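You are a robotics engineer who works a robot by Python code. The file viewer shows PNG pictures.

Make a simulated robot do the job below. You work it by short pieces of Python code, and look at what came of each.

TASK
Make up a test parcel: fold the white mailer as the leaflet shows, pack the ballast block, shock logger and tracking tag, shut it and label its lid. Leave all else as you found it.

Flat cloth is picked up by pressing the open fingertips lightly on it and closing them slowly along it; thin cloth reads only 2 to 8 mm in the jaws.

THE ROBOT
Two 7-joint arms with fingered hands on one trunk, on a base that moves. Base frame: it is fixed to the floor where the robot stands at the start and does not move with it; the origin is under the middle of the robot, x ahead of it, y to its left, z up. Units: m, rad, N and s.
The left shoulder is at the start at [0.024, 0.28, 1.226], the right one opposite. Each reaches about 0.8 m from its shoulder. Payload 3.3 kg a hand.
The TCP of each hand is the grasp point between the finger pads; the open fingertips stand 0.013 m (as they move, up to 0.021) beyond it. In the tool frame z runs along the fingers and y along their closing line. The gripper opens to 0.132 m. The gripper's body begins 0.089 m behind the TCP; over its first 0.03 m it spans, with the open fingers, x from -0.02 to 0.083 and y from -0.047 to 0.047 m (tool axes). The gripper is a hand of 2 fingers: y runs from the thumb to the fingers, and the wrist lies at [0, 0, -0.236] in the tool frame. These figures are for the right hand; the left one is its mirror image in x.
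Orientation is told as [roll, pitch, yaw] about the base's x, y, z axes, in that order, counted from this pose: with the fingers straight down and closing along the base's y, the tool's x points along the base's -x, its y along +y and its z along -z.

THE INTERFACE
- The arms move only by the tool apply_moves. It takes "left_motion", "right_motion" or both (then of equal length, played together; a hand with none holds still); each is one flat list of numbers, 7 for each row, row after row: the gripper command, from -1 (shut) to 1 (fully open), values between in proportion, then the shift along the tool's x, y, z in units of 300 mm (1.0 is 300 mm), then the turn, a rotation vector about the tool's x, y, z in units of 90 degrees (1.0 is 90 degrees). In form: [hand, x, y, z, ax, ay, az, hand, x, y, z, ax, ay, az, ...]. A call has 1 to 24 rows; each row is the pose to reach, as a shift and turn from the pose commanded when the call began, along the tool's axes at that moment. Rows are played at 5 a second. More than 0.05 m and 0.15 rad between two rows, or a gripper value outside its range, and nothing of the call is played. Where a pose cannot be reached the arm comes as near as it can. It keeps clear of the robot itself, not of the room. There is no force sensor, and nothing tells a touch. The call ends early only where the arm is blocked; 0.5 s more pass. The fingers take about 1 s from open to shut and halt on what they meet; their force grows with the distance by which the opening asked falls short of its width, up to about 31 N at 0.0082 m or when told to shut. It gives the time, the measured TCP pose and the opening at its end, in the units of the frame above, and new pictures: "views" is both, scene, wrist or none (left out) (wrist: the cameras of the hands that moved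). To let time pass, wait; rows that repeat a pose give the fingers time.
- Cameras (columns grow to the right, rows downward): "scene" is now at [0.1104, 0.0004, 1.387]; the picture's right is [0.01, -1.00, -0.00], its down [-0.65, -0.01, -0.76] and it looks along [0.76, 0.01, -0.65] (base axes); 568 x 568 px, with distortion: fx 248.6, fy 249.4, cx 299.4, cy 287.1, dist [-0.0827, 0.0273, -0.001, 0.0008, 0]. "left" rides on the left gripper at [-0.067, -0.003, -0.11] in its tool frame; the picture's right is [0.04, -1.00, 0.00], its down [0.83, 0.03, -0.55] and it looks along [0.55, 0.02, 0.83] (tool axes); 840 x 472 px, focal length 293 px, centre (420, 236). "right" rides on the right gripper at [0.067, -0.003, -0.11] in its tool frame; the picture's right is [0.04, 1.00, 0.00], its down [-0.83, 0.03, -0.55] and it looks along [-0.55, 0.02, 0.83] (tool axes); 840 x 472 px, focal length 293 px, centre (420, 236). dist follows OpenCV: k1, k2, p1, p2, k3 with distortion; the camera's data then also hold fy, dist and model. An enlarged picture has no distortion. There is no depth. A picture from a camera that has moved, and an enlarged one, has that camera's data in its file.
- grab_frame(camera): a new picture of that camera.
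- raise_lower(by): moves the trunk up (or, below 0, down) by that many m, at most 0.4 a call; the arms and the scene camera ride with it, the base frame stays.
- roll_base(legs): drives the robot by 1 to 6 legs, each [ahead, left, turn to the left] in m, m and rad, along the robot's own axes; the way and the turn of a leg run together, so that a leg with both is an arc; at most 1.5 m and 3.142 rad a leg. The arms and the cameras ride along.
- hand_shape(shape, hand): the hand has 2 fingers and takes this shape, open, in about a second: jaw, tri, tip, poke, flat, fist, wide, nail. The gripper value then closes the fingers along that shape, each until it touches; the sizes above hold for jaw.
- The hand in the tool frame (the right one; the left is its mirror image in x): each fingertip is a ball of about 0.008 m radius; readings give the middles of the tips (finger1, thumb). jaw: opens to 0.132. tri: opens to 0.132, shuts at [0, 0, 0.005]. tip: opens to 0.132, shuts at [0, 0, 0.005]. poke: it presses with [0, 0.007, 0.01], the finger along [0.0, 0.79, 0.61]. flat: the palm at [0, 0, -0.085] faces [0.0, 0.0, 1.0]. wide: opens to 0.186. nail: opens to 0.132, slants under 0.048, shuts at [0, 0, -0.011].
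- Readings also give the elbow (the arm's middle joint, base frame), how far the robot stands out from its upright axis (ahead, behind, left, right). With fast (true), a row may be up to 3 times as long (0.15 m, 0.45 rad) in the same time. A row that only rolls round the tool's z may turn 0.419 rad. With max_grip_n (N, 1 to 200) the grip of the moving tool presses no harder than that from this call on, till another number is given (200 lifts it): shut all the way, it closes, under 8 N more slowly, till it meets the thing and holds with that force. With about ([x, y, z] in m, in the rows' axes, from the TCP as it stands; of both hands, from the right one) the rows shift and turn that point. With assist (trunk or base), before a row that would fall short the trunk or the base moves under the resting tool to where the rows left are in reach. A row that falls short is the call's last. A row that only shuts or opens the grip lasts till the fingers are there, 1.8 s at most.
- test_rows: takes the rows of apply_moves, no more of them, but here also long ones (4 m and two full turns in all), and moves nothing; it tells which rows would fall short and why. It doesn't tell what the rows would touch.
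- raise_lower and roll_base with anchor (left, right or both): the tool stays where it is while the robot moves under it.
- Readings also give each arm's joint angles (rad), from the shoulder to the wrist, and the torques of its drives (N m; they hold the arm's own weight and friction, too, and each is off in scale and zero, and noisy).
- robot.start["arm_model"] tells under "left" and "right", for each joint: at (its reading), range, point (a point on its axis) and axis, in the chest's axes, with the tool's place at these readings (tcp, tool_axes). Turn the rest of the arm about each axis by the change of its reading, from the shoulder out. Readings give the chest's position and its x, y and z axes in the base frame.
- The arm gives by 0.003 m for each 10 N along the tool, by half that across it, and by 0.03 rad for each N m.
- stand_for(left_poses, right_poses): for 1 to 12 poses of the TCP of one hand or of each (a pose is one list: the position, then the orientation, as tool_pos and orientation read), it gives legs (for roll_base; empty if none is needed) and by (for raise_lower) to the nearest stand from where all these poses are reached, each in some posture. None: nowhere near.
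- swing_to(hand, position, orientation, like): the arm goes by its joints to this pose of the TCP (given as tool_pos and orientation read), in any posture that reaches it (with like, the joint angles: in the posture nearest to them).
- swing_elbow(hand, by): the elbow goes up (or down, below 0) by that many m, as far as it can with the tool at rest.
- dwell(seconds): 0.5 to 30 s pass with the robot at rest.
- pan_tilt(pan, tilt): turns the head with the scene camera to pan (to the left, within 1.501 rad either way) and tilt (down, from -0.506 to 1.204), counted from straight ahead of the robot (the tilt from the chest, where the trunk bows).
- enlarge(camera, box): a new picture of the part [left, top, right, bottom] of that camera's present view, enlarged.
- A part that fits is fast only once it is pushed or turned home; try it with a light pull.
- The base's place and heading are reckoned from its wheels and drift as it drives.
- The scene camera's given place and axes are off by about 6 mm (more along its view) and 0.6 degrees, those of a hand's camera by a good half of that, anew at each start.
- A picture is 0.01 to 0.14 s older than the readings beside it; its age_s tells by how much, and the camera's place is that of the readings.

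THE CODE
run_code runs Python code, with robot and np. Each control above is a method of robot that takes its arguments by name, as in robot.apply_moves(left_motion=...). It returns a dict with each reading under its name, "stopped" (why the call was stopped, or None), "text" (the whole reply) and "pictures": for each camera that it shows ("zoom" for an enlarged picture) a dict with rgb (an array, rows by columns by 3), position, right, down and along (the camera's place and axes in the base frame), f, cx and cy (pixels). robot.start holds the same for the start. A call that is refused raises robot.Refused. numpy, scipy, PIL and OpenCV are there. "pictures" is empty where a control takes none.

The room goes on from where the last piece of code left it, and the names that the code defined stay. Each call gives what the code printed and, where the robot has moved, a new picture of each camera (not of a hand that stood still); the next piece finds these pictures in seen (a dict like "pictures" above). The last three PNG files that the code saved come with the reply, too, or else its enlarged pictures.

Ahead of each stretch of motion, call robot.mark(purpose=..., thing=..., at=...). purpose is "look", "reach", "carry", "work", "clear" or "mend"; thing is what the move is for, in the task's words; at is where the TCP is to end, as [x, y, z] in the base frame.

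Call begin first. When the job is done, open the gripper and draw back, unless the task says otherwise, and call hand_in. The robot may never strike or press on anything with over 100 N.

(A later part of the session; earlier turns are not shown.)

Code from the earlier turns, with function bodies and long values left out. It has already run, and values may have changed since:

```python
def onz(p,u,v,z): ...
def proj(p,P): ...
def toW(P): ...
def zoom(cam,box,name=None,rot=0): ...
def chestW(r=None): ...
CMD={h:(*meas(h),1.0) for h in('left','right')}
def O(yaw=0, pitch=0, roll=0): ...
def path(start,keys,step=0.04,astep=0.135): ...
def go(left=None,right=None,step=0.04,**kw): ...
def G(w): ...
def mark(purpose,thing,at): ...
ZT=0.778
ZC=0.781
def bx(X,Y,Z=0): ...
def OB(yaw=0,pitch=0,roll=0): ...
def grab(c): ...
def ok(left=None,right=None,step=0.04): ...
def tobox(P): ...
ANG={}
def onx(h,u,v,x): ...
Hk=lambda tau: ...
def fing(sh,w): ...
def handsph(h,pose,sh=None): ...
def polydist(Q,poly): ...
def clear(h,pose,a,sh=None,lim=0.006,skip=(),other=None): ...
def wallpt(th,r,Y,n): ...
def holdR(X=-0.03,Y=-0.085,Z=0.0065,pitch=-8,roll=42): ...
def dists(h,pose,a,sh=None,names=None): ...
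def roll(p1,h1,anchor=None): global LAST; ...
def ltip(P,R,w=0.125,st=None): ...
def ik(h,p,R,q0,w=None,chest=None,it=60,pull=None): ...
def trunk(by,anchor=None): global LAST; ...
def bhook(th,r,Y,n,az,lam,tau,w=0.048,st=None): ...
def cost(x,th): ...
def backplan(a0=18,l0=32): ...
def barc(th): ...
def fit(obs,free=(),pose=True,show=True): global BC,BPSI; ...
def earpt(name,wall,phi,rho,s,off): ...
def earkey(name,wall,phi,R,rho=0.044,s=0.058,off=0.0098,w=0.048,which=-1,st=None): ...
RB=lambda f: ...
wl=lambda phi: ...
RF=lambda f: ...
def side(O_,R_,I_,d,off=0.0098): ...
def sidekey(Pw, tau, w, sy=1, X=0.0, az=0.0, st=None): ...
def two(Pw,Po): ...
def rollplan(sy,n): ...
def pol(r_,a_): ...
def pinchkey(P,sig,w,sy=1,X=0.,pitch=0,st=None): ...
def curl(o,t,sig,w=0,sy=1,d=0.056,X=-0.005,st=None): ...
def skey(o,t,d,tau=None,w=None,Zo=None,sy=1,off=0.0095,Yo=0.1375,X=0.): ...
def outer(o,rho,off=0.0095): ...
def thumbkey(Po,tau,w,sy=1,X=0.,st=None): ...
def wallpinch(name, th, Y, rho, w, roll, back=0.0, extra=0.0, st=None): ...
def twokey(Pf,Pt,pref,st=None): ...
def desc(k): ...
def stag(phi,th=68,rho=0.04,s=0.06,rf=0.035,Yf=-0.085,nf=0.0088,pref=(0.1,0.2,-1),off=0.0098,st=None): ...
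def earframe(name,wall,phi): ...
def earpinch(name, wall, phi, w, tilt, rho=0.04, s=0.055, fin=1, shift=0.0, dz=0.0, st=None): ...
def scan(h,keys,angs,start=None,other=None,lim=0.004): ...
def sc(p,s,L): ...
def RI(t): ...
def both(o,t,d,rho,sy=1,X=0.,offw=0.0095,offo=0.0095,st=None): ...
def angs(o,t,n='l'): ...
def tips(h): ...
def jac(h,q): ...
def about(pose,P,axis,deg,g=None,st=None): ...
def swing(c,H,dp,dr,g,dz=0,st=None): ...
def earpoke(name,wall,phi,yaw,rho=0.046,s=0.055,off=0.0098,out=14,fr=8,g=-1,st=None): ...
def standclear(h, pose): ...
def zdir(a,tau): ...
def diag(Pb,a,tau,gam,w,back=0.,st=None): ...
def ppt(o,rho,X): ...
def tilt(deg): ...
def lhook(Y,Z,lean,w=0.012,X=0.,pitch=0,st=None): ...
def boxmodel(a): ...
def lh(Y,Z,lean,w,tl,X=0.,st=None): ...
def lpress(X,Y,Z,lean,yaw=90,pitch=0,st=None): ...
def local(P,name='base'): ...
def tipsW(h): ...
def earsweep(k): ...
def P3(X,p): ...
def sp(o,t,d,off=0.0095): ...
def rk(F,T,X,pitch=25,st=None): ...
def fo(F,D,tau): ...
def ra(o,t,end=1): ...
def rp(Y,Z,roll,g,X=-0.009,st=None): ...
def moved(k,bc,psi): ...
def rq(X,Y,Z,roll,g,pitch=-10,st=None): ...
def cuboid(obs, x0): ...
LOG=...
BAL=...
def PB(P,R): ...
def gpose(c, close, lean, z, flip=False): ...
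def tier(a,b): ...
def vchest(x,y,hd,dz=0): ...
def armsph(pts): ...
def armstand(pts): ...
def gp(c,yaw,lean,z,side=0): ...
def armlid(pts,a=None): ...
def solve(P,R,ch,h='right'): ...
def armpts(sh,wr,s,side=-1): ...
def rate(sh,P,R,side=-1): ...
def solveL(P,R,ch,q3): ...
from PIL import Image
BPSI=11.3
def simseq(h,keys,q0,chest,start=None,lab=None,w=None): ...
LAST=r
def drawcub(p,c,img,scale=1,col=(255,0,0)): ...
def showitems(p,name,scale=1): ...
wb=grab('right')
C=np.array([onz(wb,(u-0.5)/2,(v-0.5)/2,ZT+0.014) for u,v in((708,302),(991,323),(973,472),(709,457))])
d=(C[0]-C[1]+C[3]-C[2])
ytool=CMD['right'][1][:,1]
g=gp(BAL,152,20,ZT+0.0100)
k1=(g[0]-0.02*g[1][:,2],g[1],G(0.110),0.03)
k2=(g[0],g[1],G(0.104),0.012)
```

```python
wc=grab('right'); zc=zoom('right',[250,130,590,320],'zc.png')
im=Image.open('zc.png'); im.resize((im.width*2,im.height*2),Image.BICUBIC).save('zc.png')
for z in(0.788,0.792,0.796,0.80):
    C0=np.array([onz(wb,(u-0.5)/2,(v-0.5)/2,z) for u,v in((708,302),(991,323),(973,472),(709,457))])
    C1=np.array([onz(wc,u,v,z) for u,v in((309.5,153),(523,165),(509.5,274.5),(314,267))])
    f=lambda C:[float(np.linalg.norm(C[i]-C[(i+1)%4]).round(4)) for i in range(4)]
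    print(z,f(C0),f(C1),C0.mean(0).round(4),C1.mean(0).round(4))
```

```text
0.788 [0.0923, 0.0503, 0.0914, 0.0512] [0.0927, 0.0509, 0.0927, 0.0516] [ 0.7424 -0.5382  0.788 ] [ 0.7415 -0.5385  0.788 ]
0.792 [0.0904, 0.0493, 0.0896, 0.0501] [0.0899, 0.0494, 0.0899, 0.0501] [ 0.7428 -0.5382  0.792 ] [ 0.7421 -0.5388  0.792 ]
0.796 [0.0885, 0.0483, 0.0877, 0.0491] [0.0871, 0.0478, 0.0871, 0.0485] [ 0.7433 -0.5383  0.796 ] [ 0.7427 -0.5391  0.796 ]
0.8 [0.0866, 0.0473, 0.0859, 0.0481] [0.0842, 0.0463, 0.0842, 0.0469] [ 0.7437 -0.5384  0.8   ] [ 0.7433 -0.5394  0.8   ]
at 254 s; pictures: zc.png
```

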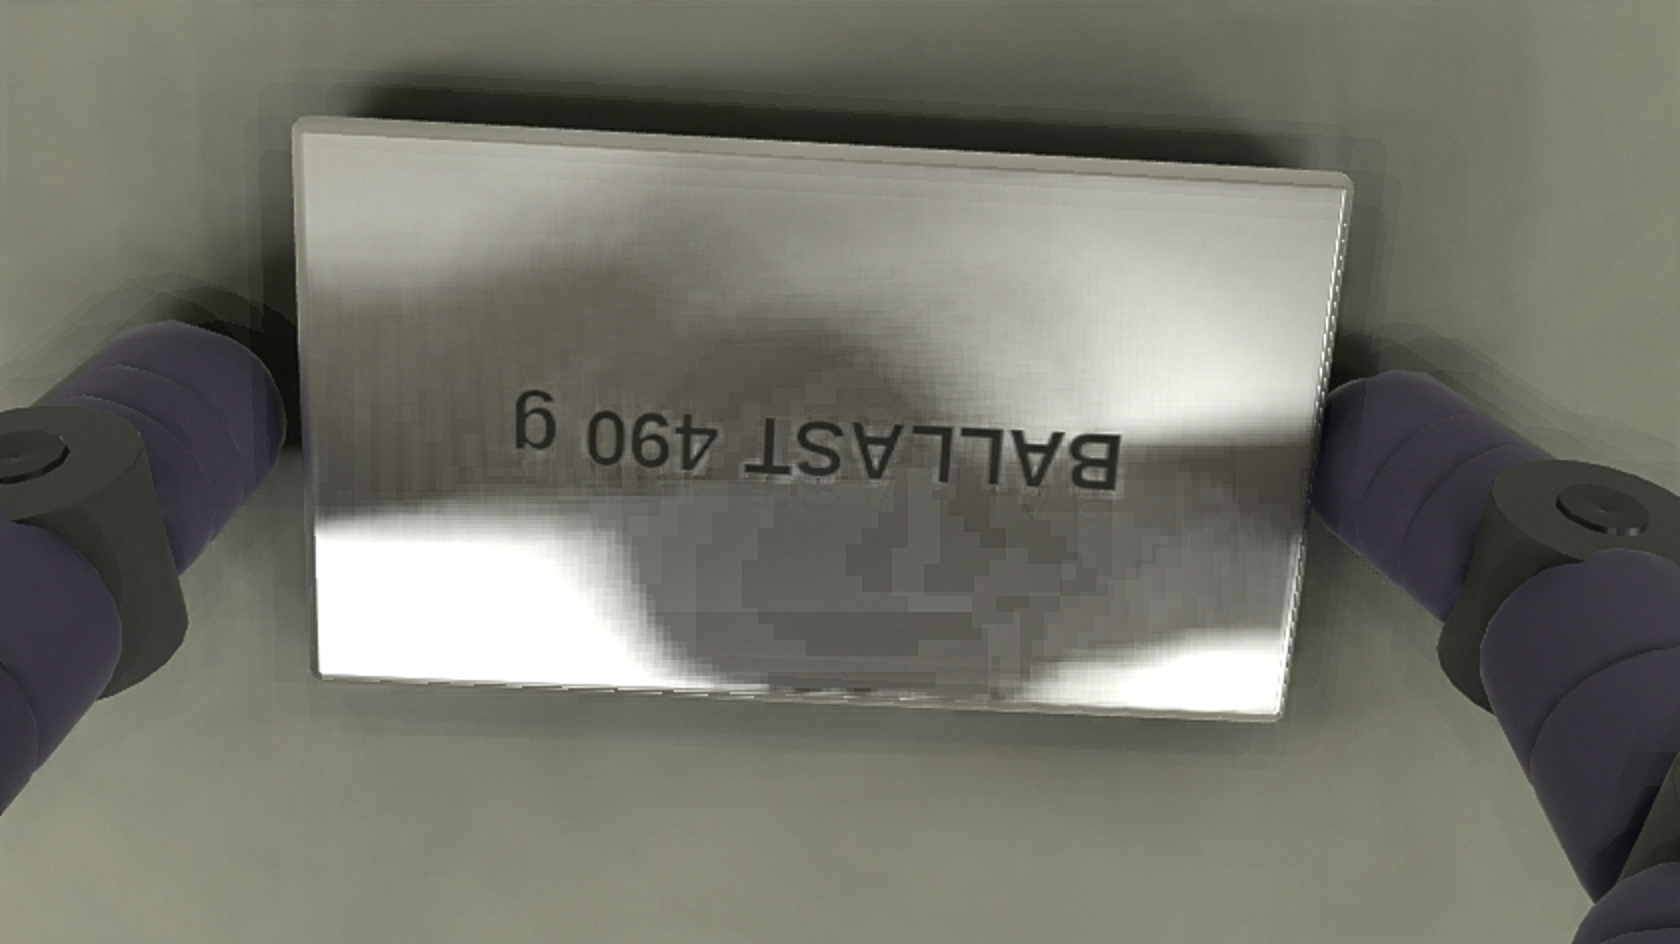

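```python
mark('carry','ballast block',bx(-0.015,0.04,0.018))
p,R,_=CMD['right']
r=go(right=[(p+[0,0,0.006],R,-1,0.002),(p+[0,0,0.022],R,-1,0.008)])
print(tipsW('right'),LAST['right_fingertips'])
zc=zoom('right',[250,130,590,320],'zc.png')
```

```text
left pos [-0.0572  0.1945  1.0911] err [ 1.6 -2.4  0. ] rot [-0.   0.1  0.1] w 0.0 q [ 1.63  1.06 -1.28  2.44 -1.43  0.15  0.35] tau [ 8.8  0.   4.5 -2.3  0.6 -0.  -0.3]
right pos [ 0.7391 -0.5397  0.8139] err [-0.8  0.3 -0.8] rot [-0.  -0.   0.3] w 0.0805 q [ 1.96  2.32 -2.47  1.08 -0.62 -0.16 -2.57] tau [-7.8 -7.3  4.6 -1.   1.1 -0.3 -0.4]
t 255.9  
[array([ 0.7173, -0.5838,  0.8086]), array([ 0.7637, -0.4964,  0.8091])] [[-0.0007, 0.0491, 0.0054], [-0.0001, -0.0498, 0.0051]]
at 256 s; pictures: scene, right, zc.png
```

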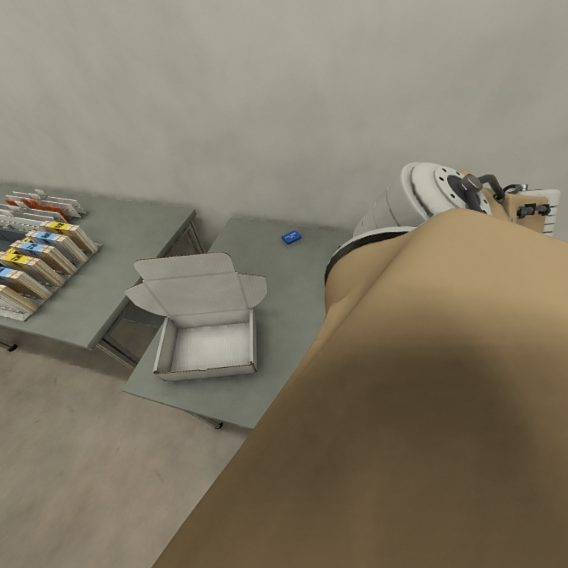

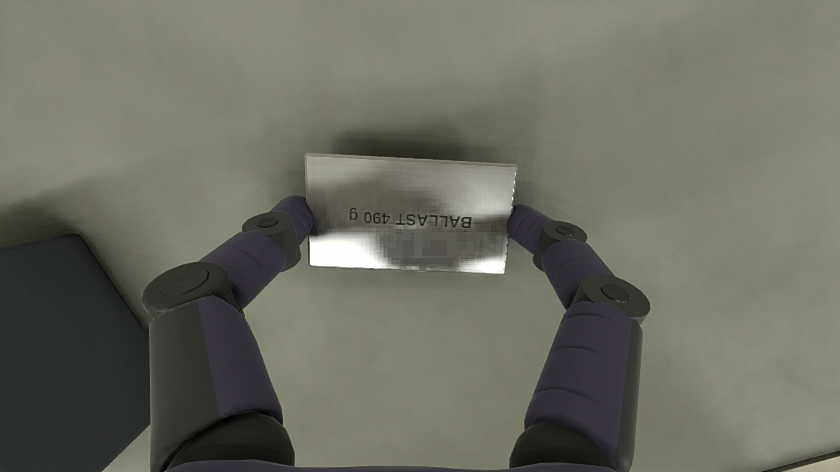

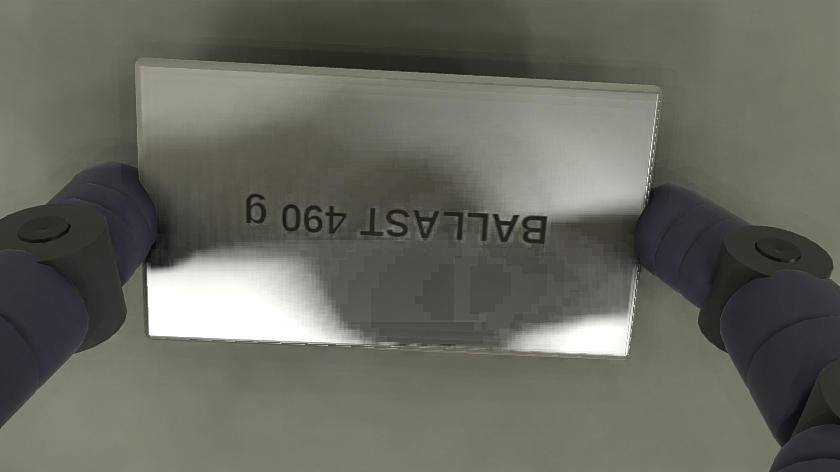

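```python
p,R,_=CMD['right']
K=[(np.array([0.732,-0.528,0.885]),R,-1,0.025),
   (np.array([0.665,-0.41,0.92]),gp(BAL,162,14,0)[1],-1,0.035),
   (np.array([0.60,-0.25,0.92]),O(176,-12,0),-1,0.035),
   (bx(-0.015,-0.22,0.135),OB(178,-16,0),-1,0.035),
   (bx(-0.019,-0.04,0.125),OB(180,-20,0),-1,0.035),
   (bx(-0.018,0.030,0.10),OB(180,-20,0),-1,0.025),
   (bx(-0.017,0.034,0.06),OB(180,-20,0),-1,0.02)]
Kw=[(k[0],k[1],G(0.085)) for k in K]
q=simseq('right',Kw,np.array(LAST['right_joint angles']),chestW(),start=(p,R,G(0.085)))
rows=path((p,R,G(0.085)),Kw)
print(min((standclear('right',r_)[1],i) for i,r_ in enumerate(rows)))
print([clear('right',r_,ANG,lim=0.012) for r_ in rows if clear('right',r_,ANG,lim=0.012)])
print(clear('right',(bx(-0.017,0.034,0.017),OB(180,-20,0),G(0.10)),ANG,lim=0.012))
print(ok(right=K))
```

```text
0 2 err 0.0000 q [ 1.53  2.28 -2.28  1.43 -0.62 -0.15 -2.25] elbow [ 0.49 -0.5   1.3 ] reach 0.453 stand 0.135 lid 0.370 ('wrist', np.float64(0.163))
1 4 err 0.0000 q [ 1.08  2.22 -2.04  1.98 -0.57 -0.26 -1.95] elbow [ 0.51 -0.48  1.38] reach 0.351 stand 0.176 lid 0.370 ('wrist', np.float64(0.124))
2 5 err 0.0000 q [ 1.13  1.88 -1.82  2.32 -0.95 -0.54 -1.54] elbow [ 0.58 -0.41  1.33] reach 0.274 stand 0.163 lid 0.262 ('palm', np.float64(0.093))
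3 6 err 0.0089 q [ 1.63  0.53 -2.43  2.51 -1.3  -0.68 -0.12] elbow [ 0.55 -0.06  1.31] reach 0.233 stand 0.171 lid 0.159 ('fp', np.float64(0.157))
4 5 err 0.0000 q [ 1.67  0.18 -2.28  1.85 -1.19 -0.25 -0.47] elbow [0.46 0.   1.32] reach 0.366 stand 0.253 lid 0.165 ('fp', np.float64(0.329))
5 2 err 0.0000 q [ 1.56  0.04 -2.25  1.41 -1.16 -0.14 -0.72] elbow [0.42 0.02 1.29] reach 0.438 stand 0.256 lid 0.169 ('fp', np.float64(0.396))
6 2 err 0.0000 q [ 1.42  0.02 -2.23  1.23 -1.13 -0.2  -0.83] elbow [0.42 0.01 1.25] reach 0.463 stand 0.255 lid 0.141 ('fp', np.float64(0.398))
(np.float64(0.085), 11)
[]
{'base': 'ftip+4i', 'table': 'ftip+7'}
TEST 31 rows: ['right hand would fall short: row 13, 14, 15, 16 (row 13: joint 4 at its end (1 is at the shoulder); short by 0.055 m and 0.052 rad; another posture of the arm reaches the last pose; with assist the robot looks for a place from which the rows are in reach)']
False
at 256 s; pictures: scene
```

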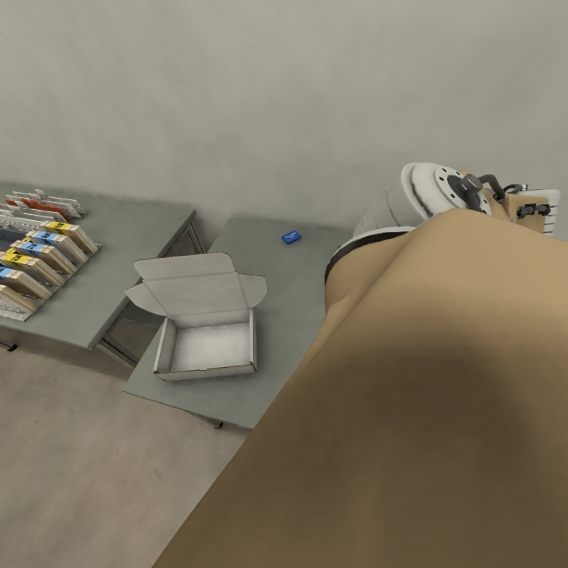

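```python
p,R,_=CMD['right']
K=[(np.array([0.732,-0.528,0.875]),R,-1,0.025),
   (np.array([0.665,-0.42,0.905]),gp(BAL,162,12,0)[1],-1,0.035),
   (np.array([0.595,-0.26,0.895]),O(174,-5,0),-1,0.035),
   (bx(0.018,-0.235,0.112),OB(176,-6,-3),-1,0.03),
   (bx(-0.015,-0.14,0.118),OB(180,-12,-3),-1,0.035),
   (bx(-0.019,-0.03,0.118),OB(180,-19,0),-1,0.035),
   (bx(-0.018,0.030,0.095),OB(180,-20,0),-1,0.025),
   (bx(-0.017,0.034,0.055),OB(180,-20,0),-1,0.02)]
Kw=[(k[0],k[1],G(0.085)) for k in K]
q=simseq('right',Kw,np.array(LAST['right_joint angles']),chestW(),start=(p,R,G(0.085)))
rows=path((p,R,G(0.085)),Kw)
ms=min((standclear('right',r_)[1],i) for i,r_ in enumerate(rows)); print(ms)
cl_=[clear('right',r_,ANG,lim=0.012) for r_ in rows if clear('right',r_,ANG,lim=0.012)]; print(cl_)
if ok(right=K) and not cl_ and ms[0]>0.04:
    r=go(right=K); print(tips('right'))
    s=grab('scene'); zs=zoom('scene',[120,240,290,410],'zs.png')
```

```text
0 2 err 0.0000 q [ 1.61  2.3  -2.29  1.39 -0.65 -0.17 -2.31] elbow [ 0.49 -0.51  1.29] reach 0.458 stand 0.128 lid 0.370 ('wrist', np.float64(0.16))
1 4 err 0.0000 q [ 1.18  2.22 -2.11  1.9  -0.6  -0.21 -2.02] elbow [ 0.51 -0.49  1.36] reach 0.368 stand 0.170 lid 0.370 ('wrist', np.float64(0.125))
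2 5 err 0.0000 q [ 1.2   1.88 -1.95  2.18 -0.86 -0.38 -1.65] elbow [ 0.58 -0.42  1.33] reach 0.305 stand 0.156 lid 0.259 ('fp', np.float64(0.089))
3 5 err 0.0000 q [ 1.56  1.05 -2.23  2.3  -1.15 -0.49 -0.88] elbow [ 0.61 -0.19  1.29] reach 0.278 stand 0.165 lid 0.120 ('fp', np.float64(0.157))
4 3 err 0.0000 q [ 1.63  0.51 -2.27  2.16 -1.18 -0.37 -0.53] elbow [ 0.54 -0.05  1.31] reach 0.306 stand 0.236 lid 0.118 ('fp', np.float64(0.237))
5 3 err 0.0000 q [ 1.64  0.18 -2.27  1.78 -1.17 -0.24 -0.53] elbow [0.46 0.   1.32] reach 0.378 stand 0.255 lid 0.150 ('fp', np.float64(0.338))
6 2 err 0.0000 q [ 1.54  0.04 -2.25  1.39 -1.16 -0.15 -0.73] elbow [0.42 0.02 1.29] reach 0.441 stand 0.256 lid 0.166 ('fp', np.float64(0.395))
7 2 err 0.0000 q [ 1.4   0.02 -2.22  1.21 -1.13 -0.21 -0.84] elbow [0.41 0.01 1.25] reach 0.465 stand 0.254 lid 0.138 ('fp', np.float64(0.398))
(np.float64(0.083), 11)
[]
left pos [-0.0615  0.197   1.09  ] err [-2.7  0.1 -1.1] rot [0.  0.1 0.1] w 0.0 q [ 1.63  1.06 -1.28  2.46 -1.43  0.15  0.37] tau [ 8.6  0.2  4.4 -2.5  0.6 -0.1 -0.3]
right pos [0.4069 0.1475 0.8378] err [-0.7  2.5  1.8] rot [ 0.2 -0.1  0. ] w 0.0803 q [ 1.39  0.05 -2.16  1.26 -1.18 -0.27 -0.83] tau [15.  -0.9  3.7 -0.2 -0.6 -0.6 -0.3]
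t 263.7  
[array([-0.016 , -0.0125,  0.0514]), array([-0.0156,  0.0864,  0.0521])]
at 264 s; pictures: scene, right, zs.png
```

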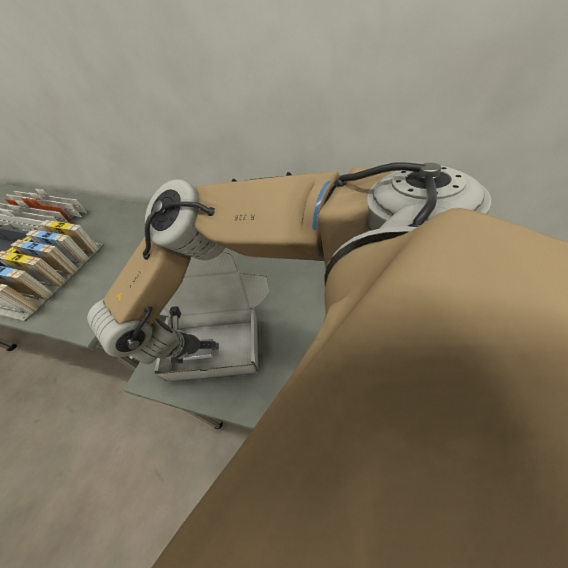

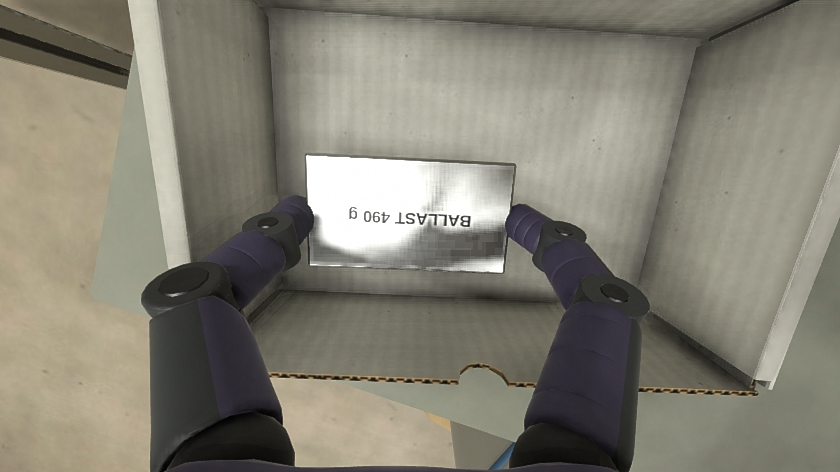

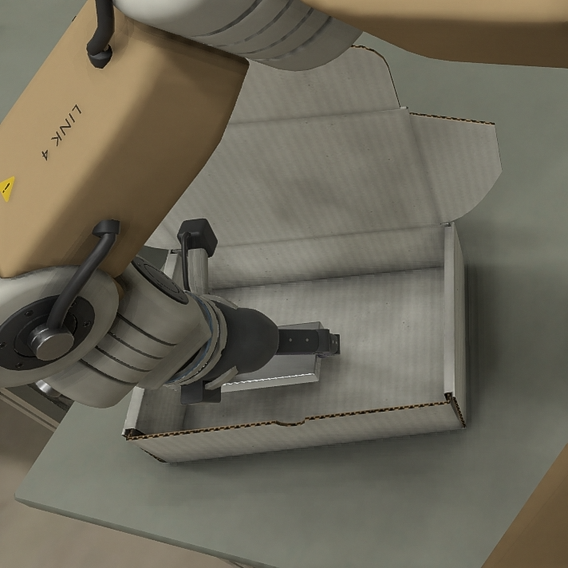

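```python
wd=grab('right')
for z in(0,0.003):
    print([tobox(onz(wd,u,v,ZC+z)).round(4)[:2] for u,v in((268,8),(699,40),(281,290),(645,311))])
print([tobox(onz(wd,u,v,ZC+0.0715)).round(4)[:2] for u,v in((485,383),(757,394))])
```

```text
[array([0.0868, 0.1213]), array([ 0.0814, -0.1158]), array([-0.0762,  0.126 ]), array([-0.0835, -0.1215])]
[array([0.0855, 0.1199]), array([ 0.0802, -0.1133]), array([-0.0748,  0.1246]), array([-0.082 , -0.1188])]
[array([-0.0848,  0.0051]), array([-0.0871, -0.1188])]
at 264 s; pictures: none, as the robot has not moved
```

```python
Rb=OB(179,-20,0)
r=go(right=[(bx(-0.016,0.034,0.024),Rb,-1,0.016),(bx(-0.016,0.034,0.0155),Rb,-1,0.0045)])
print(tips('right'))
mark('clear','ballast block',bx(-0.02,0.01,0.115))
p,R,_=CMD['right']
r=go(right=[(p,R,G(0.099))])
print(tips('right'))
```

```text
left pos [-0.0618  0.1969  1.0901] err [-3.  0. -1.] rot [0.  0.1 0.1] w 0.0 q [ 1.63  1.06 -1.28  2.46 -1.43  0.15  0.37] tau [ 8.1 -0.2  4.4 -2.7  0.6 -0.1 -0.4]
right pos [0.4079 0.147  0.799 ] err [-0.7  1.8  2.5] rot [-0.  -0.1  0.1] w 0.0802 q [ 1.29  0.01 -2.21  1.08 -1.09 -0.27 -0.91] tau [13.3 -1.8  2.9 -1.1 -0.4 -0.6 -0.4]
t 264.8  
[array([-0.0159, -0.0131,  0.0124]), array([-0.014 ,  0.0857,  0.0135])]
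left pos [-0.0617  0.197   1.09  ] err [-2.9  0.1 -1.1] rot [0.  0.1 0.1] w 0.0 q [ 1.63  1.06 -1.28  2.46 -1.43  0.15  0.37] tau [ 8.7  0.2  4.2 -2.7  0.6 -0.1 -0.4]
right pos [0.4082 0.147  0.7985] err [-0.5  1.8  2. ] rot [ 0.  -0.2  0.1] w 0.0997 q [ 1.29  0.01 -2.21  1.08 -1.08 -0.27 -0.91] tau [12.3 -1.3  3.1 -0.2 -0.1 -0.3 -0.3]
t 266.0  
[array([-0.0159, -0.022 ,  0.0126]), array([-0.0136,  0.0949,  0.0136])]
at 266 s; pictures: scene, right
```

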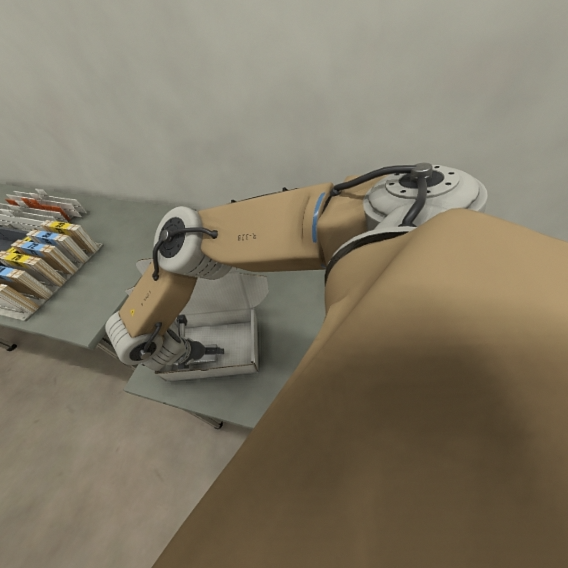

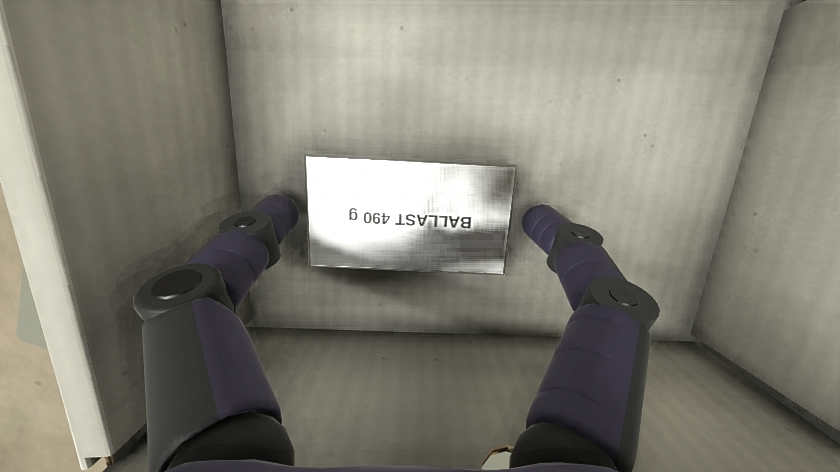

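```python
p,R,g0=CMD['right']
LOG[:3]=[0.602,-0.322,-7.5]
g=gp(LOG,172.5,8,ZT+0.013)
gw=G(0.068)
K=[(bx(-0.018,0.032,0.06),R,g0,0.03),
   (bx(-0.019,0.015,0.105),OB(179,-19,0),G(0.09),0.04),
   (bx(-0.015,-0.13,0.115),OB(178,-12,-3),gw,0.045),
   (bx(0.018,-0.235,0.108),OB(174,-6,-3),gw,0.045),
   (np.array([0.585,-0.26,0.875]),O(174,-7,0),gw,0.045),
   (g[0]-0.055*g[1][:,2],g[1],gw,0.035)]
q=simseq('right',K,np.array(LAST['right_joint angles']),chestW(),start=CMD['right'])
rows=path(CMD['right'],K)
ms=min((standclear('right',r_)[1],i) for i,r_ in enumerate(rows)); print(ms, standclear('right',(g[0],g[1],gw)))
cl_=[clear('right',r_,ANG,lim=0.006) for r_ in rows if clear('right',r_,ANG,lim=0.006)]; print(cl_)
if ok(right=K) and not cl_ and ms[0]>0.03:
    mark('reach','shock logger',g[0])
    r=go(right=K); print(tipsW('right'),toW(LAST['right_elbow']))
    wb=grab('right'); showitems(wb,'wb.png',2)
```

```text
0 2 err 0.0000 q [ 1.42  0.04 -2.23  1.27 -1.13 -0.22 -0.79] elbow [0.42 0.02 1.26] reach 0.458 stand 0.257 lid 0.126 ('fp', np.float64(0.396))
1 2 err 0.0000 q [ 1.58  0.1  -2.25  1.53 -1.15 -0.18 -0.65] elbow [0.44 0.02 1.3 ] reach 0.420 stand 0.261 lid 0.155 ('fp', np.float64(0.381))
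2 4 err 0.0000 q [ 1.62  0.51 -2.27  2.13 -1.17 -0.38 -0.52] elbow [ 0.54 -0.05  1.31] reach 0.313 stand 0.256 lid 0.137 ('fp', np.float64(0.246))
3 3 err 0.0000 q [ 1.52  1.07 -2.22  2.28 -1.13 -0.51 -0.88] elbow [ 0.61 -0.19  1.29] reach 0.281 stand 0.226 lid 0.113 ('fp', np.float64(0.157))
4 4 err 0.0000 q [ 1.37  1.86 -2.22  2.17 -0.77 -0.5  -1.7 ] elbow [ 0.57 -0.41  1.31] reach 0.308 stand 0.134 lid 0.138 ('wrist', np.float64(0.075))
5 2 err 0.0000 q [ 1.    1.85 -2.22  2.07 -0.34 -0.44 -1.86] elbow [ 0.58 -0.41  1.34] reach 0.335 stand 0.103 lid 0.261 ('wrist', np.float64(0.048))
(np.float64(0.048), 16) ('wrist', np.float64(0.044))
[]
left pos [-0.0598  0.1951  1.0901] err [-1.  -1.7 -1. ] rot [0.  0.2 0.1] w 0.0 q [ 1.64  1.06 -1.28  2.45 -1.43  0.16  0.36] tau [ 8.5  0.4  4.4 -2.7  0.6 -0.  -0.3]
right pos [ 0.5915 -0.3181  0.8506] err [-2.3  2.8  0.2] rot [ 0.1 -0.   0. ] w 0.0679 q [ 1.16  1.91 -2.3   2.1  -0.43 -0.47 -1.89] tau [-3.1  3.8  1.8  1.2  0.3 -0.2 -0.3]
t 270.5  
[array([ 0.5868, -0.3586,  0.8453]), array([ 0.5982, -0.2754,  0.8449])] [ 0.5683 -0.4221  1.3297]
at 271 s; pictures: scene, right, wb.png
```

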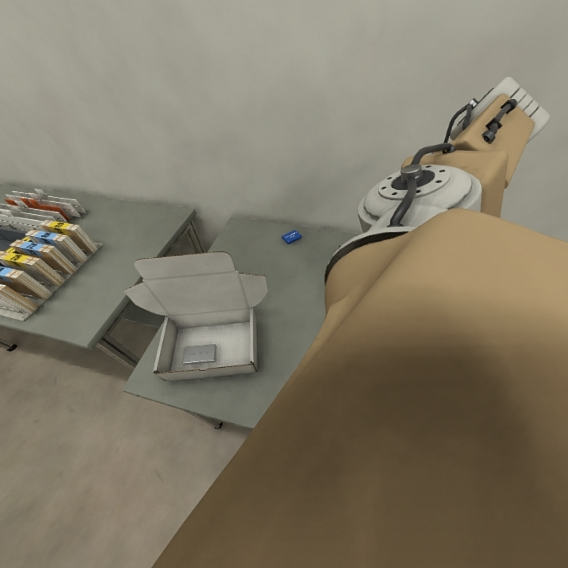

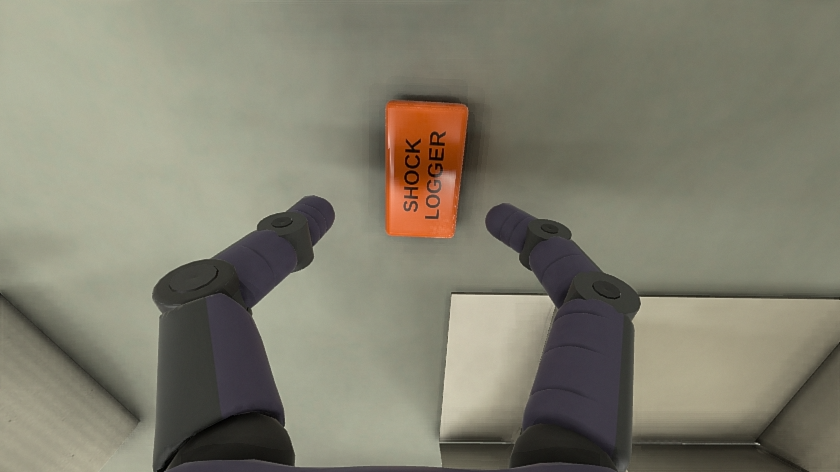

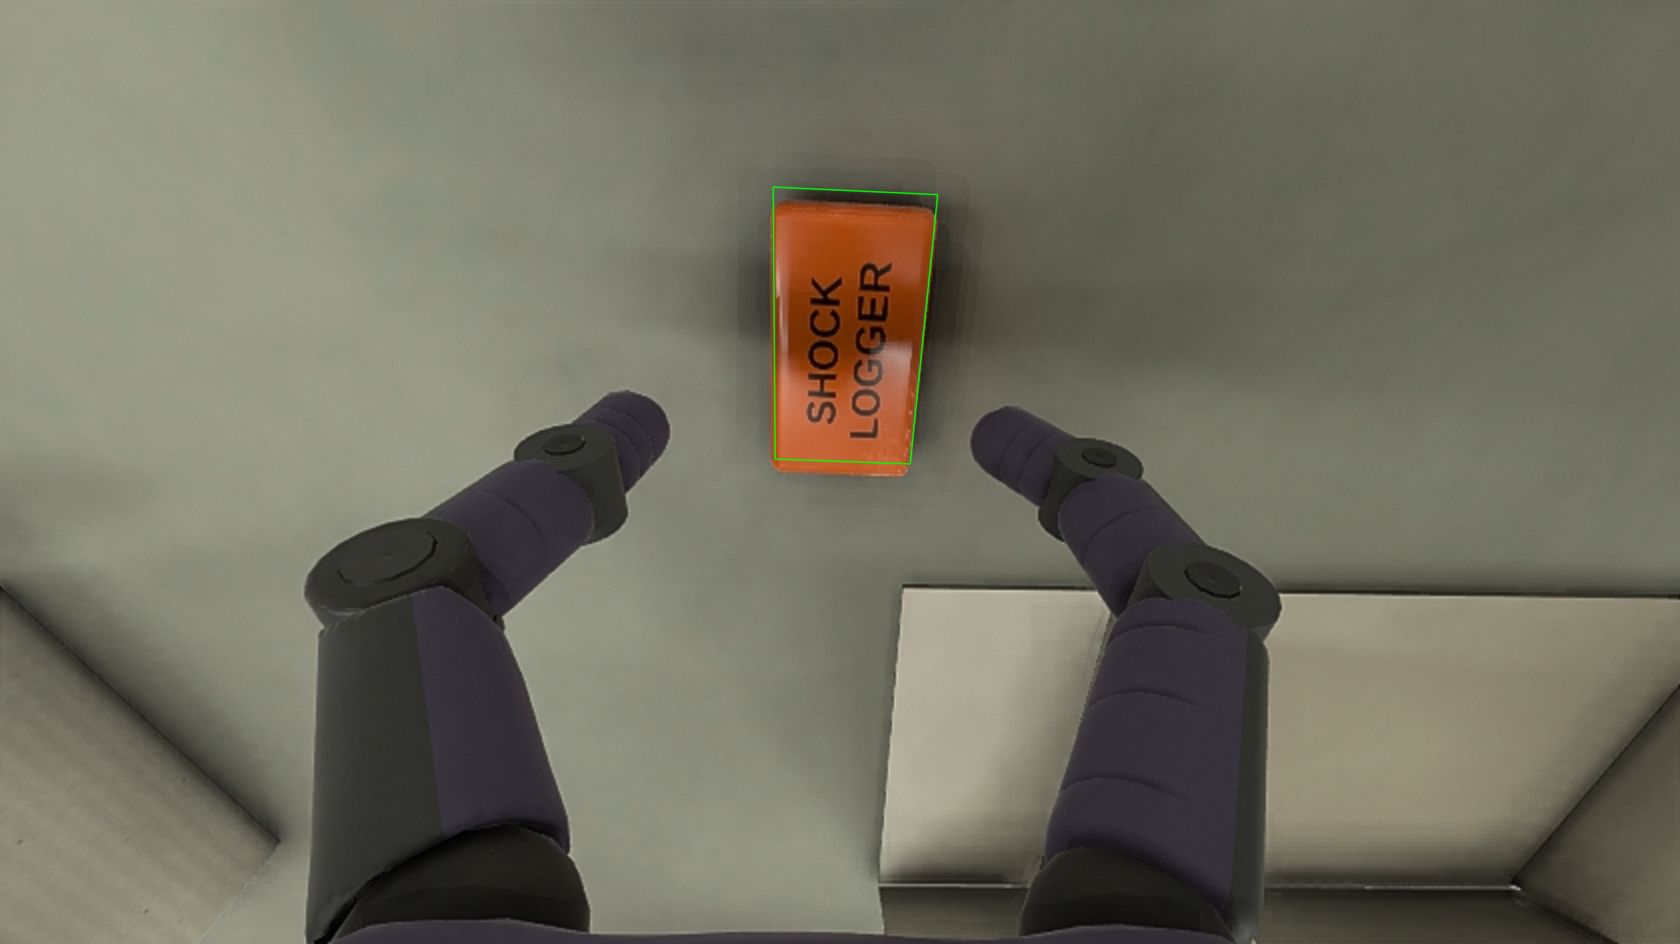

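```python
C=np.array([onz(wb,(u-0.5)/2,(v-0.5)/2,0.797) for u,v in((772,200),(937,208),(909,477),(771,472))]); c=C.mean(0); print(c)
yt=CMD['right'][1][:,1]
LOG[:2]=c[:2]+0.003*yt[:2]
g=gp(LOG,172.5,8,0.7922); gpos=g[0]-np.array([-0.002,0.0025,0])
mark('reach','shock logger',g[0])
r=go(right=[(gpos-0.015*g[1][:,2],g[1],G(0.064),0.025),(gpos,g[1],G(0.058),0.01)])
print(tipsW('right'))
r=go(right=[(gpos,g[1],-1)],max_grip_n=16)
print(tipsW('right'))
```

```text
[ 0.5984 -0.3212  0.797 ]
left pos [-0.0598  0.1951  1.0901] err [-1.  -1.7 -1. ] rot [0.  0.2 0.1] w 0.0 q [ 1.63  1.06 -1.28  2.45 -1.43  0.15  0.36] tau [ 8.6  0.   4.5 -2.4  0.6 -0.1 -0.3]
right pos [ 0.5995 -0.325   0.7972] err [0.2 1.6 0. ] rot [ 0.1 -0.   0. ] w 0.0583 q [ 1.02  1.64 -2.46  1.9  -0.1  -0.42 -1.82] tau [-1.6  4.8  0.6  0.4  0.3 -0.3 -0.3]
t 271.8  
[array([ 0.5956, -0.3614,  0.7923]), array([ 0.6042, -0.2875,  0.7926])]
left pos [-0.0597  0.195   1.0901] err [-0.9 -1.9 -1. ] rot [0.  0.2 0.1] w 0.0 q [ 1.63  1.06 -1.28  2.45 -1.43  0.15  0.36] tau [ 8.7  0.4  4.4 -2.6  0.6 -0.1 -0.3]
right pos [ 0.5995 -0.3253  0.7967] err [ 0.1  1.3 -0.5] rot [ 0.1 -0.   0. ] w 0.0407 q [ 1.02  1.63 -2.46  1.89 -0.1  -0.42 -1.82] tau [-1.4  5.3  0.7  0.8  0.1 -0.2 -0.3]
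t 273.1  
[array([ 0.5961, -0.354 ,  0.7918]), array([ 0.604 , -0.2976,  0.7928])]
at 273 s; pictures: scene, right
```

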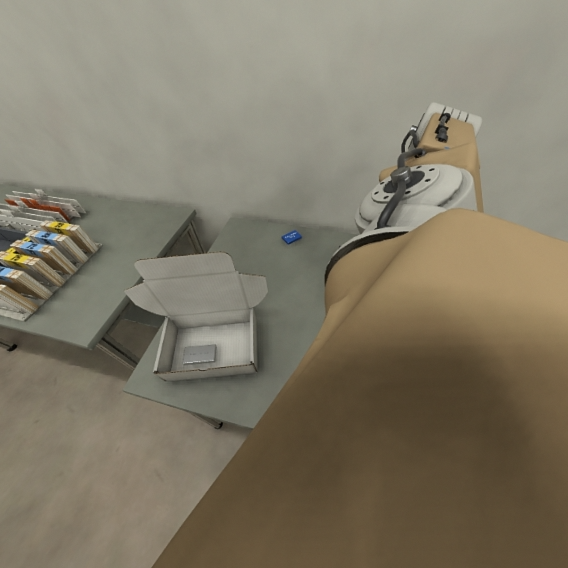

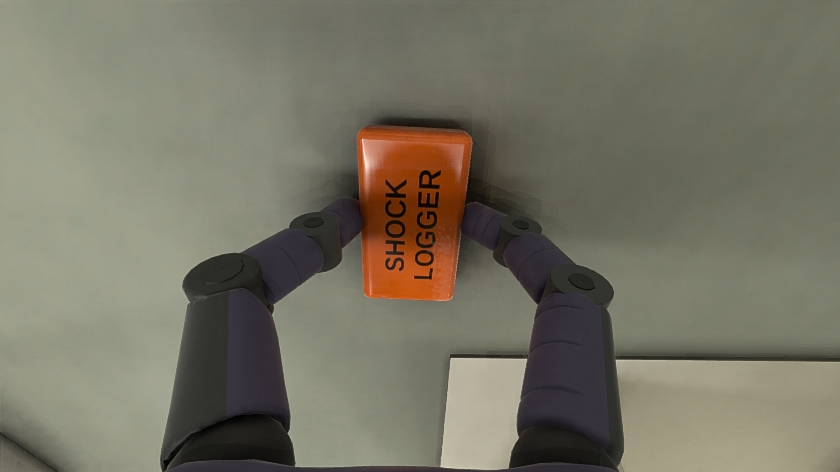

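```python
p,R,_=CMD['right']
RL=lambda yaw,lean=8: gp(LOG,yaw,lean,0)[1]
K=[(p+[0,0.003,0.03],R,-1,0.015),
   (np.array([0.59,-0.275,0.875]),RL(167,6),-1,0.035),
   (bx(0.018,-0.235,0.105),RL(140,3),-1,0.04),
   (bx(-0.004,-0.13,0.112),RL(112,6),-1,0.04),
   (bx(-0.006,-0.066,0.10),RL(BPSI+89,8),-1,0.03),
   (bx(-0.005,-0.058,0.05),RL(BPSI+89,8),-1,0.025)]
Kw=[(k[0],k[1],G(0.045)) for k in K]
q=simseq('right',Kw,np.array(LAST['right_joint angles']),chestW(),start=(p,R,G(0.045)))
rows=path((p,R,G(0.045)),Kw)
ms=min((standclear('right',r_)[1],i) for i,r_ in enumerate(rows)); print(ms)
cl_=[clear('right',r_,ANG,lim=0.010) for r_ in rows if clear('right',r_,ANG,lim=0.010)]; print(cl_)
print(clear('right',(bx(-0.005,-0.058,0.017),K[-1][1],G(0.055)),ANG,lim=0.012))
if ok(right=K) and not cl_ and ms[0]>0.03:
    mark('carry','shock logger',bx(-0.005,-0.058,0.017))
    r=go(right=K); print(tips('right'),toW(LAST['right_elbow']))
    zs=zoom('scene',[120,240,290,410],'zs.png')
```

```text
0 1 err 0.0000 q [ 0.91  1.75 -2.22  1.99 -0.24 -0.43 -1.84] elbow [ 0.59 -0.39  1.32] reach 0.351 stand 0.092 lid 0.270 ('wrist', np.float64(0.047))
1 2 err 0.0000 q [ 1.01  1.82 -1.94  2.16 -0.69 -0.44 -1.55] elbow [ 0.59 -0.4   1.33] reach 0.312 stand 0.112 lid 0.251 ('fp', np.float64(0.074))
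2 5 err 0.0000 q [ 1.48  1.14 -2.12  2.24 -1.12 -0.42 -0.21] elbow [ 0.62 -0.22  1.29] reach 0.291 stand 0.148 lid 0.115 ('fp', np.float64(0.171))
3 4 err 0.0000 q [ 1.6   0.69 -2.16  1.97 -1.12 -0.15  0.5 ] elbow [ 0.57 -0.09  1.3 ] reach 0.345 stand 0.226 lid 0.095 ('cam', np.float64(0.251))
4 2 err 0.0000 q [ 1.55  0.48 -2.13  1.62 -1.12  0.03  0.6 ] elbow [ 0.53 -0.04  1.29] reach 0.407 stand 0.249 lid 0.093 ('cam', np.float64(0.312))
5 2 err 0.0000 q [ 1.43  0.4  -2.17  1.43 -1.03  0.02  0.52] elbow [ 0.51 -0.04  1.26] reach 0.440 stand 0.246 lid 0.059 ('cam', np.float64(0.319))
(np.float64(0.047), 0)
[]
{'base': 'ftip+4i', 'table': 'ftip+7'}
left pos [-0.0603  0.1979  1.0903] err [-1.5  1.  -0.8] rot [-0.  -0.   0.1] w 0.0 q [ 1.65  1.06 -1.3   2.46 -1.42  0.15  0.36] tau [ 8.4  0.3  4.4 -2.3  0.6 -0.1 -0.3]
right pos [0.4358 0.0588 0.8344] err [-1.6  1.7  3.4] rot [ 0.2 -0.   0.3] w 0.0404 q [ 1.34  0.47 -1.96  1.44 -1.18 -0.09  0.46] tau [12.4  0.1  4.3  0.9 -0.2 -0.  -0.3]
t 278.1  
[array([-0.0352, -0.056 ,  0.0485]), array([ 0.0217, -0.0572,  0.0495])] [ 0.5221 -0.0472  1.2428]
at 278 s; pictures: scene, right, zs.png
```

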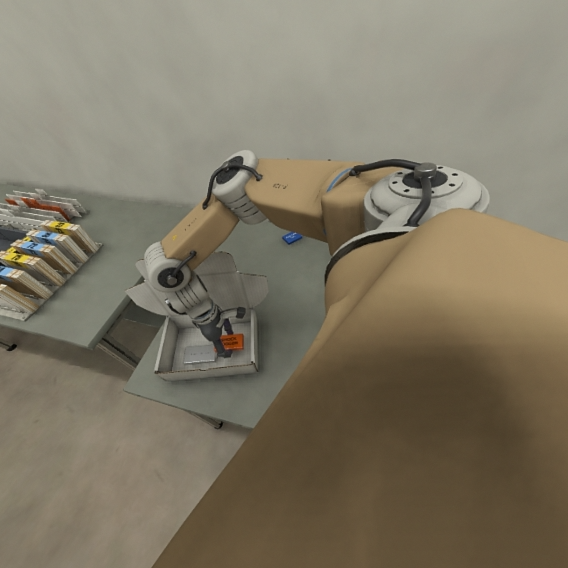

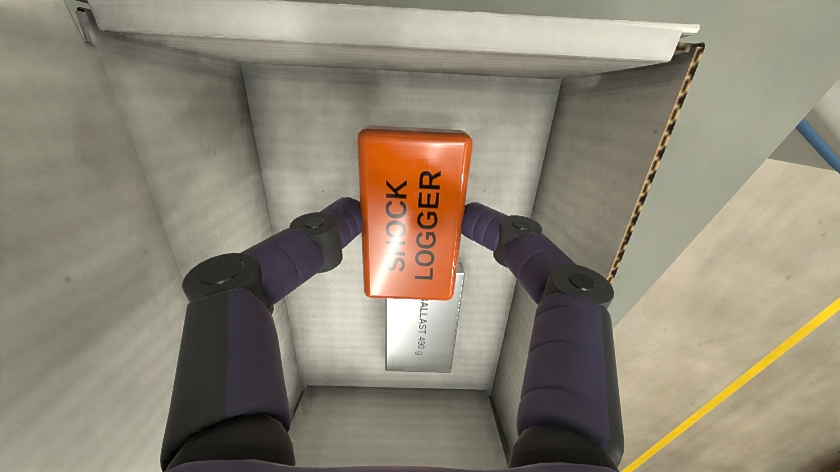

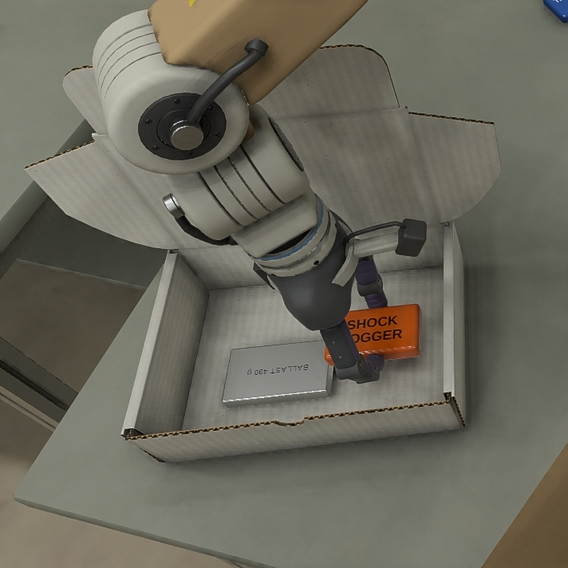

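```python
wd=grab('right')
print('floor',[tobox(onz(wd,u,v,ZC+0.003)).round(4)[:2] for u,v in((242,62),(561,79),(306,386),(490,390))])
print('ballast',[tobox(onz(wd,u,v,ZC+0.017)).round(4)[:2] for u,v in((463,271),(451,372),(385,370))])
print('logger',[tobox(onz(wd,u,v,ZC+0.049+0.005)).round(4)[:2] for u,v in((360,131),(472,136),(454,299),(364,297))])
k=(bx(-0.005,-0.058,0.016),CMD['right'][1],G(0.05))
simseq('right',[k],np.array(LAST['right_joint angles']),chestW(),start=CMD['right']);
```

```text
floor [array([ 0.0829, -0.1194]), array([-0.0761, -0.1166]), array([0.0839, 0.1146]), array([-0.0707,  0.1162])]
ballast [array([-0.0343, -0.0103]), array([-0.0334,  0.0783]), array([0.0157, 0.0773])]
logger [array([ 0.0173, -0.0943]), array([-0.025 , -0.0937]), array([-0.0241, -0.0173]), array([ 0.02  , -0.0175])]
0 1 err 0.0000 q [ 1.26  0.41 -2.    1.28 -1.09 -0.08  0.37] elbow [ 0.51 -0.04  1.22] reach 0.458 stand 0.235 lid 0.039 ('cam', np.float64(0.319))
at 278 s; pictures: none, as the robot has not moved
```

```python
R=CMD['right'][1]
r=go(right=[(bx(-0.005,-0.058,0.024),R,-1,0.014),(bx(-0.005,-0.058,0.0152),R,-1,0.0045)])
print(tips('right'))
mark('clear','shock logger',bx(-0.005,-0.07,0.11))
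p,R,_=CMD['right']
r=go(right=[(p,R,G(0.056))])
print(tips('right'))
zt=zoom('scene',[265,212,317,264],'zt.png')
M=boxmodel(ANG)
for k,v in M.items():
    if k in('L','T','B') or k[0] in 'Dd': print(k,np.round(v[1],4).tolist())
print(list(M))
```

```text
left pos [-0.0605  0.1977  1.0905] err [-1.7  0.8 -0.6] rot [-0.  -0.   0.1] w 0.0 q [ 1.65  1.06 -1.3   2.46 -1.42  0.15  0.36] tau [ 8.3  0.2  4.2 -2.8  0.6 -0.2 -0.4]
right pos [0.4368 0.0588 0.798 ] err [-0.7  1.7  1.8] rot [ 0.  -0.   0.3] w 0.0404 q [ 1.26  0.42 -1.98  1.31 -1.1  -0.1   0.38] tau [10.7  0.4  3.3  0.3  0.  -0.1 -0.4]
t 279.2  
[array([-0.0342, -0.0563,  0.0121]), array([ 0.0227, -0.0575,  0.0131])]
left pos [-0.0603  0.1977  1.0904] err [-1.5  0.8 -0.7] rot [-0.  -0.   0.1] w 0.0 q [ 1.65  1.06 -1.3   2.46 -1.42  0.15  0.36] tau [ 8.8  0.4  4.3 -2.5  0.6 -0.1 -0.4]
right pos [0.4373 0.0585 0.7987] err [-0.1  1.4  2.5] rot [ 0.2 -0.   0.3] w 0.0562 q [ 1.26  0.42 -1.98  1.31 -1.1  -0.1   0.38] tau [11.7  0.5  3.7  0.5 -0.1 -0.  -0.3]
t 280.2  
[array([-0.0401, -0.0572,  0.0125]), array([ 0.0317, -0.0574,  0.0141])]
B [[0.0845, -0.1245], [0.156, -0.1245], [0.156, 0.1245], [0.0845, 0.1245]]
L [[0.156, -0.116], [0.3165, -0.116], [0.3165, 0.116], [0.156, 0.116]]
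T [[0.3165, -0.111], [0.36, -0.111], [0.375, -0.104], [0.381, -0.09], [0.381, 0.09], [0.375, 0.104], [0.36, 0.111], [0.3165, 0.111]]
Dl [[0.158, 0.116], [0.166, 0.14], [0.19, 0.163], [0.2285, 0.18], [0.2884, 0.18], [0.312, 0.116]]
Dr [[0.158, -0.116], [0.166, -0.14], [0.19, -0.163], [0.2285, -0.18], [0.2884, -0.18], [0.312, -0.116]]
['base', 'F', 'B', 'L', 'T', 'eFl', 'eBl', 'Ol', 'Rl', 'Il', 'Dl', 'sal', 'sbl', 'eFr', 'eBr', 'Or', 'Rr', 'Ir', 'Dr', 'sar', 'sbr']
at 280 s; pictures: scene, right, zt.png
```

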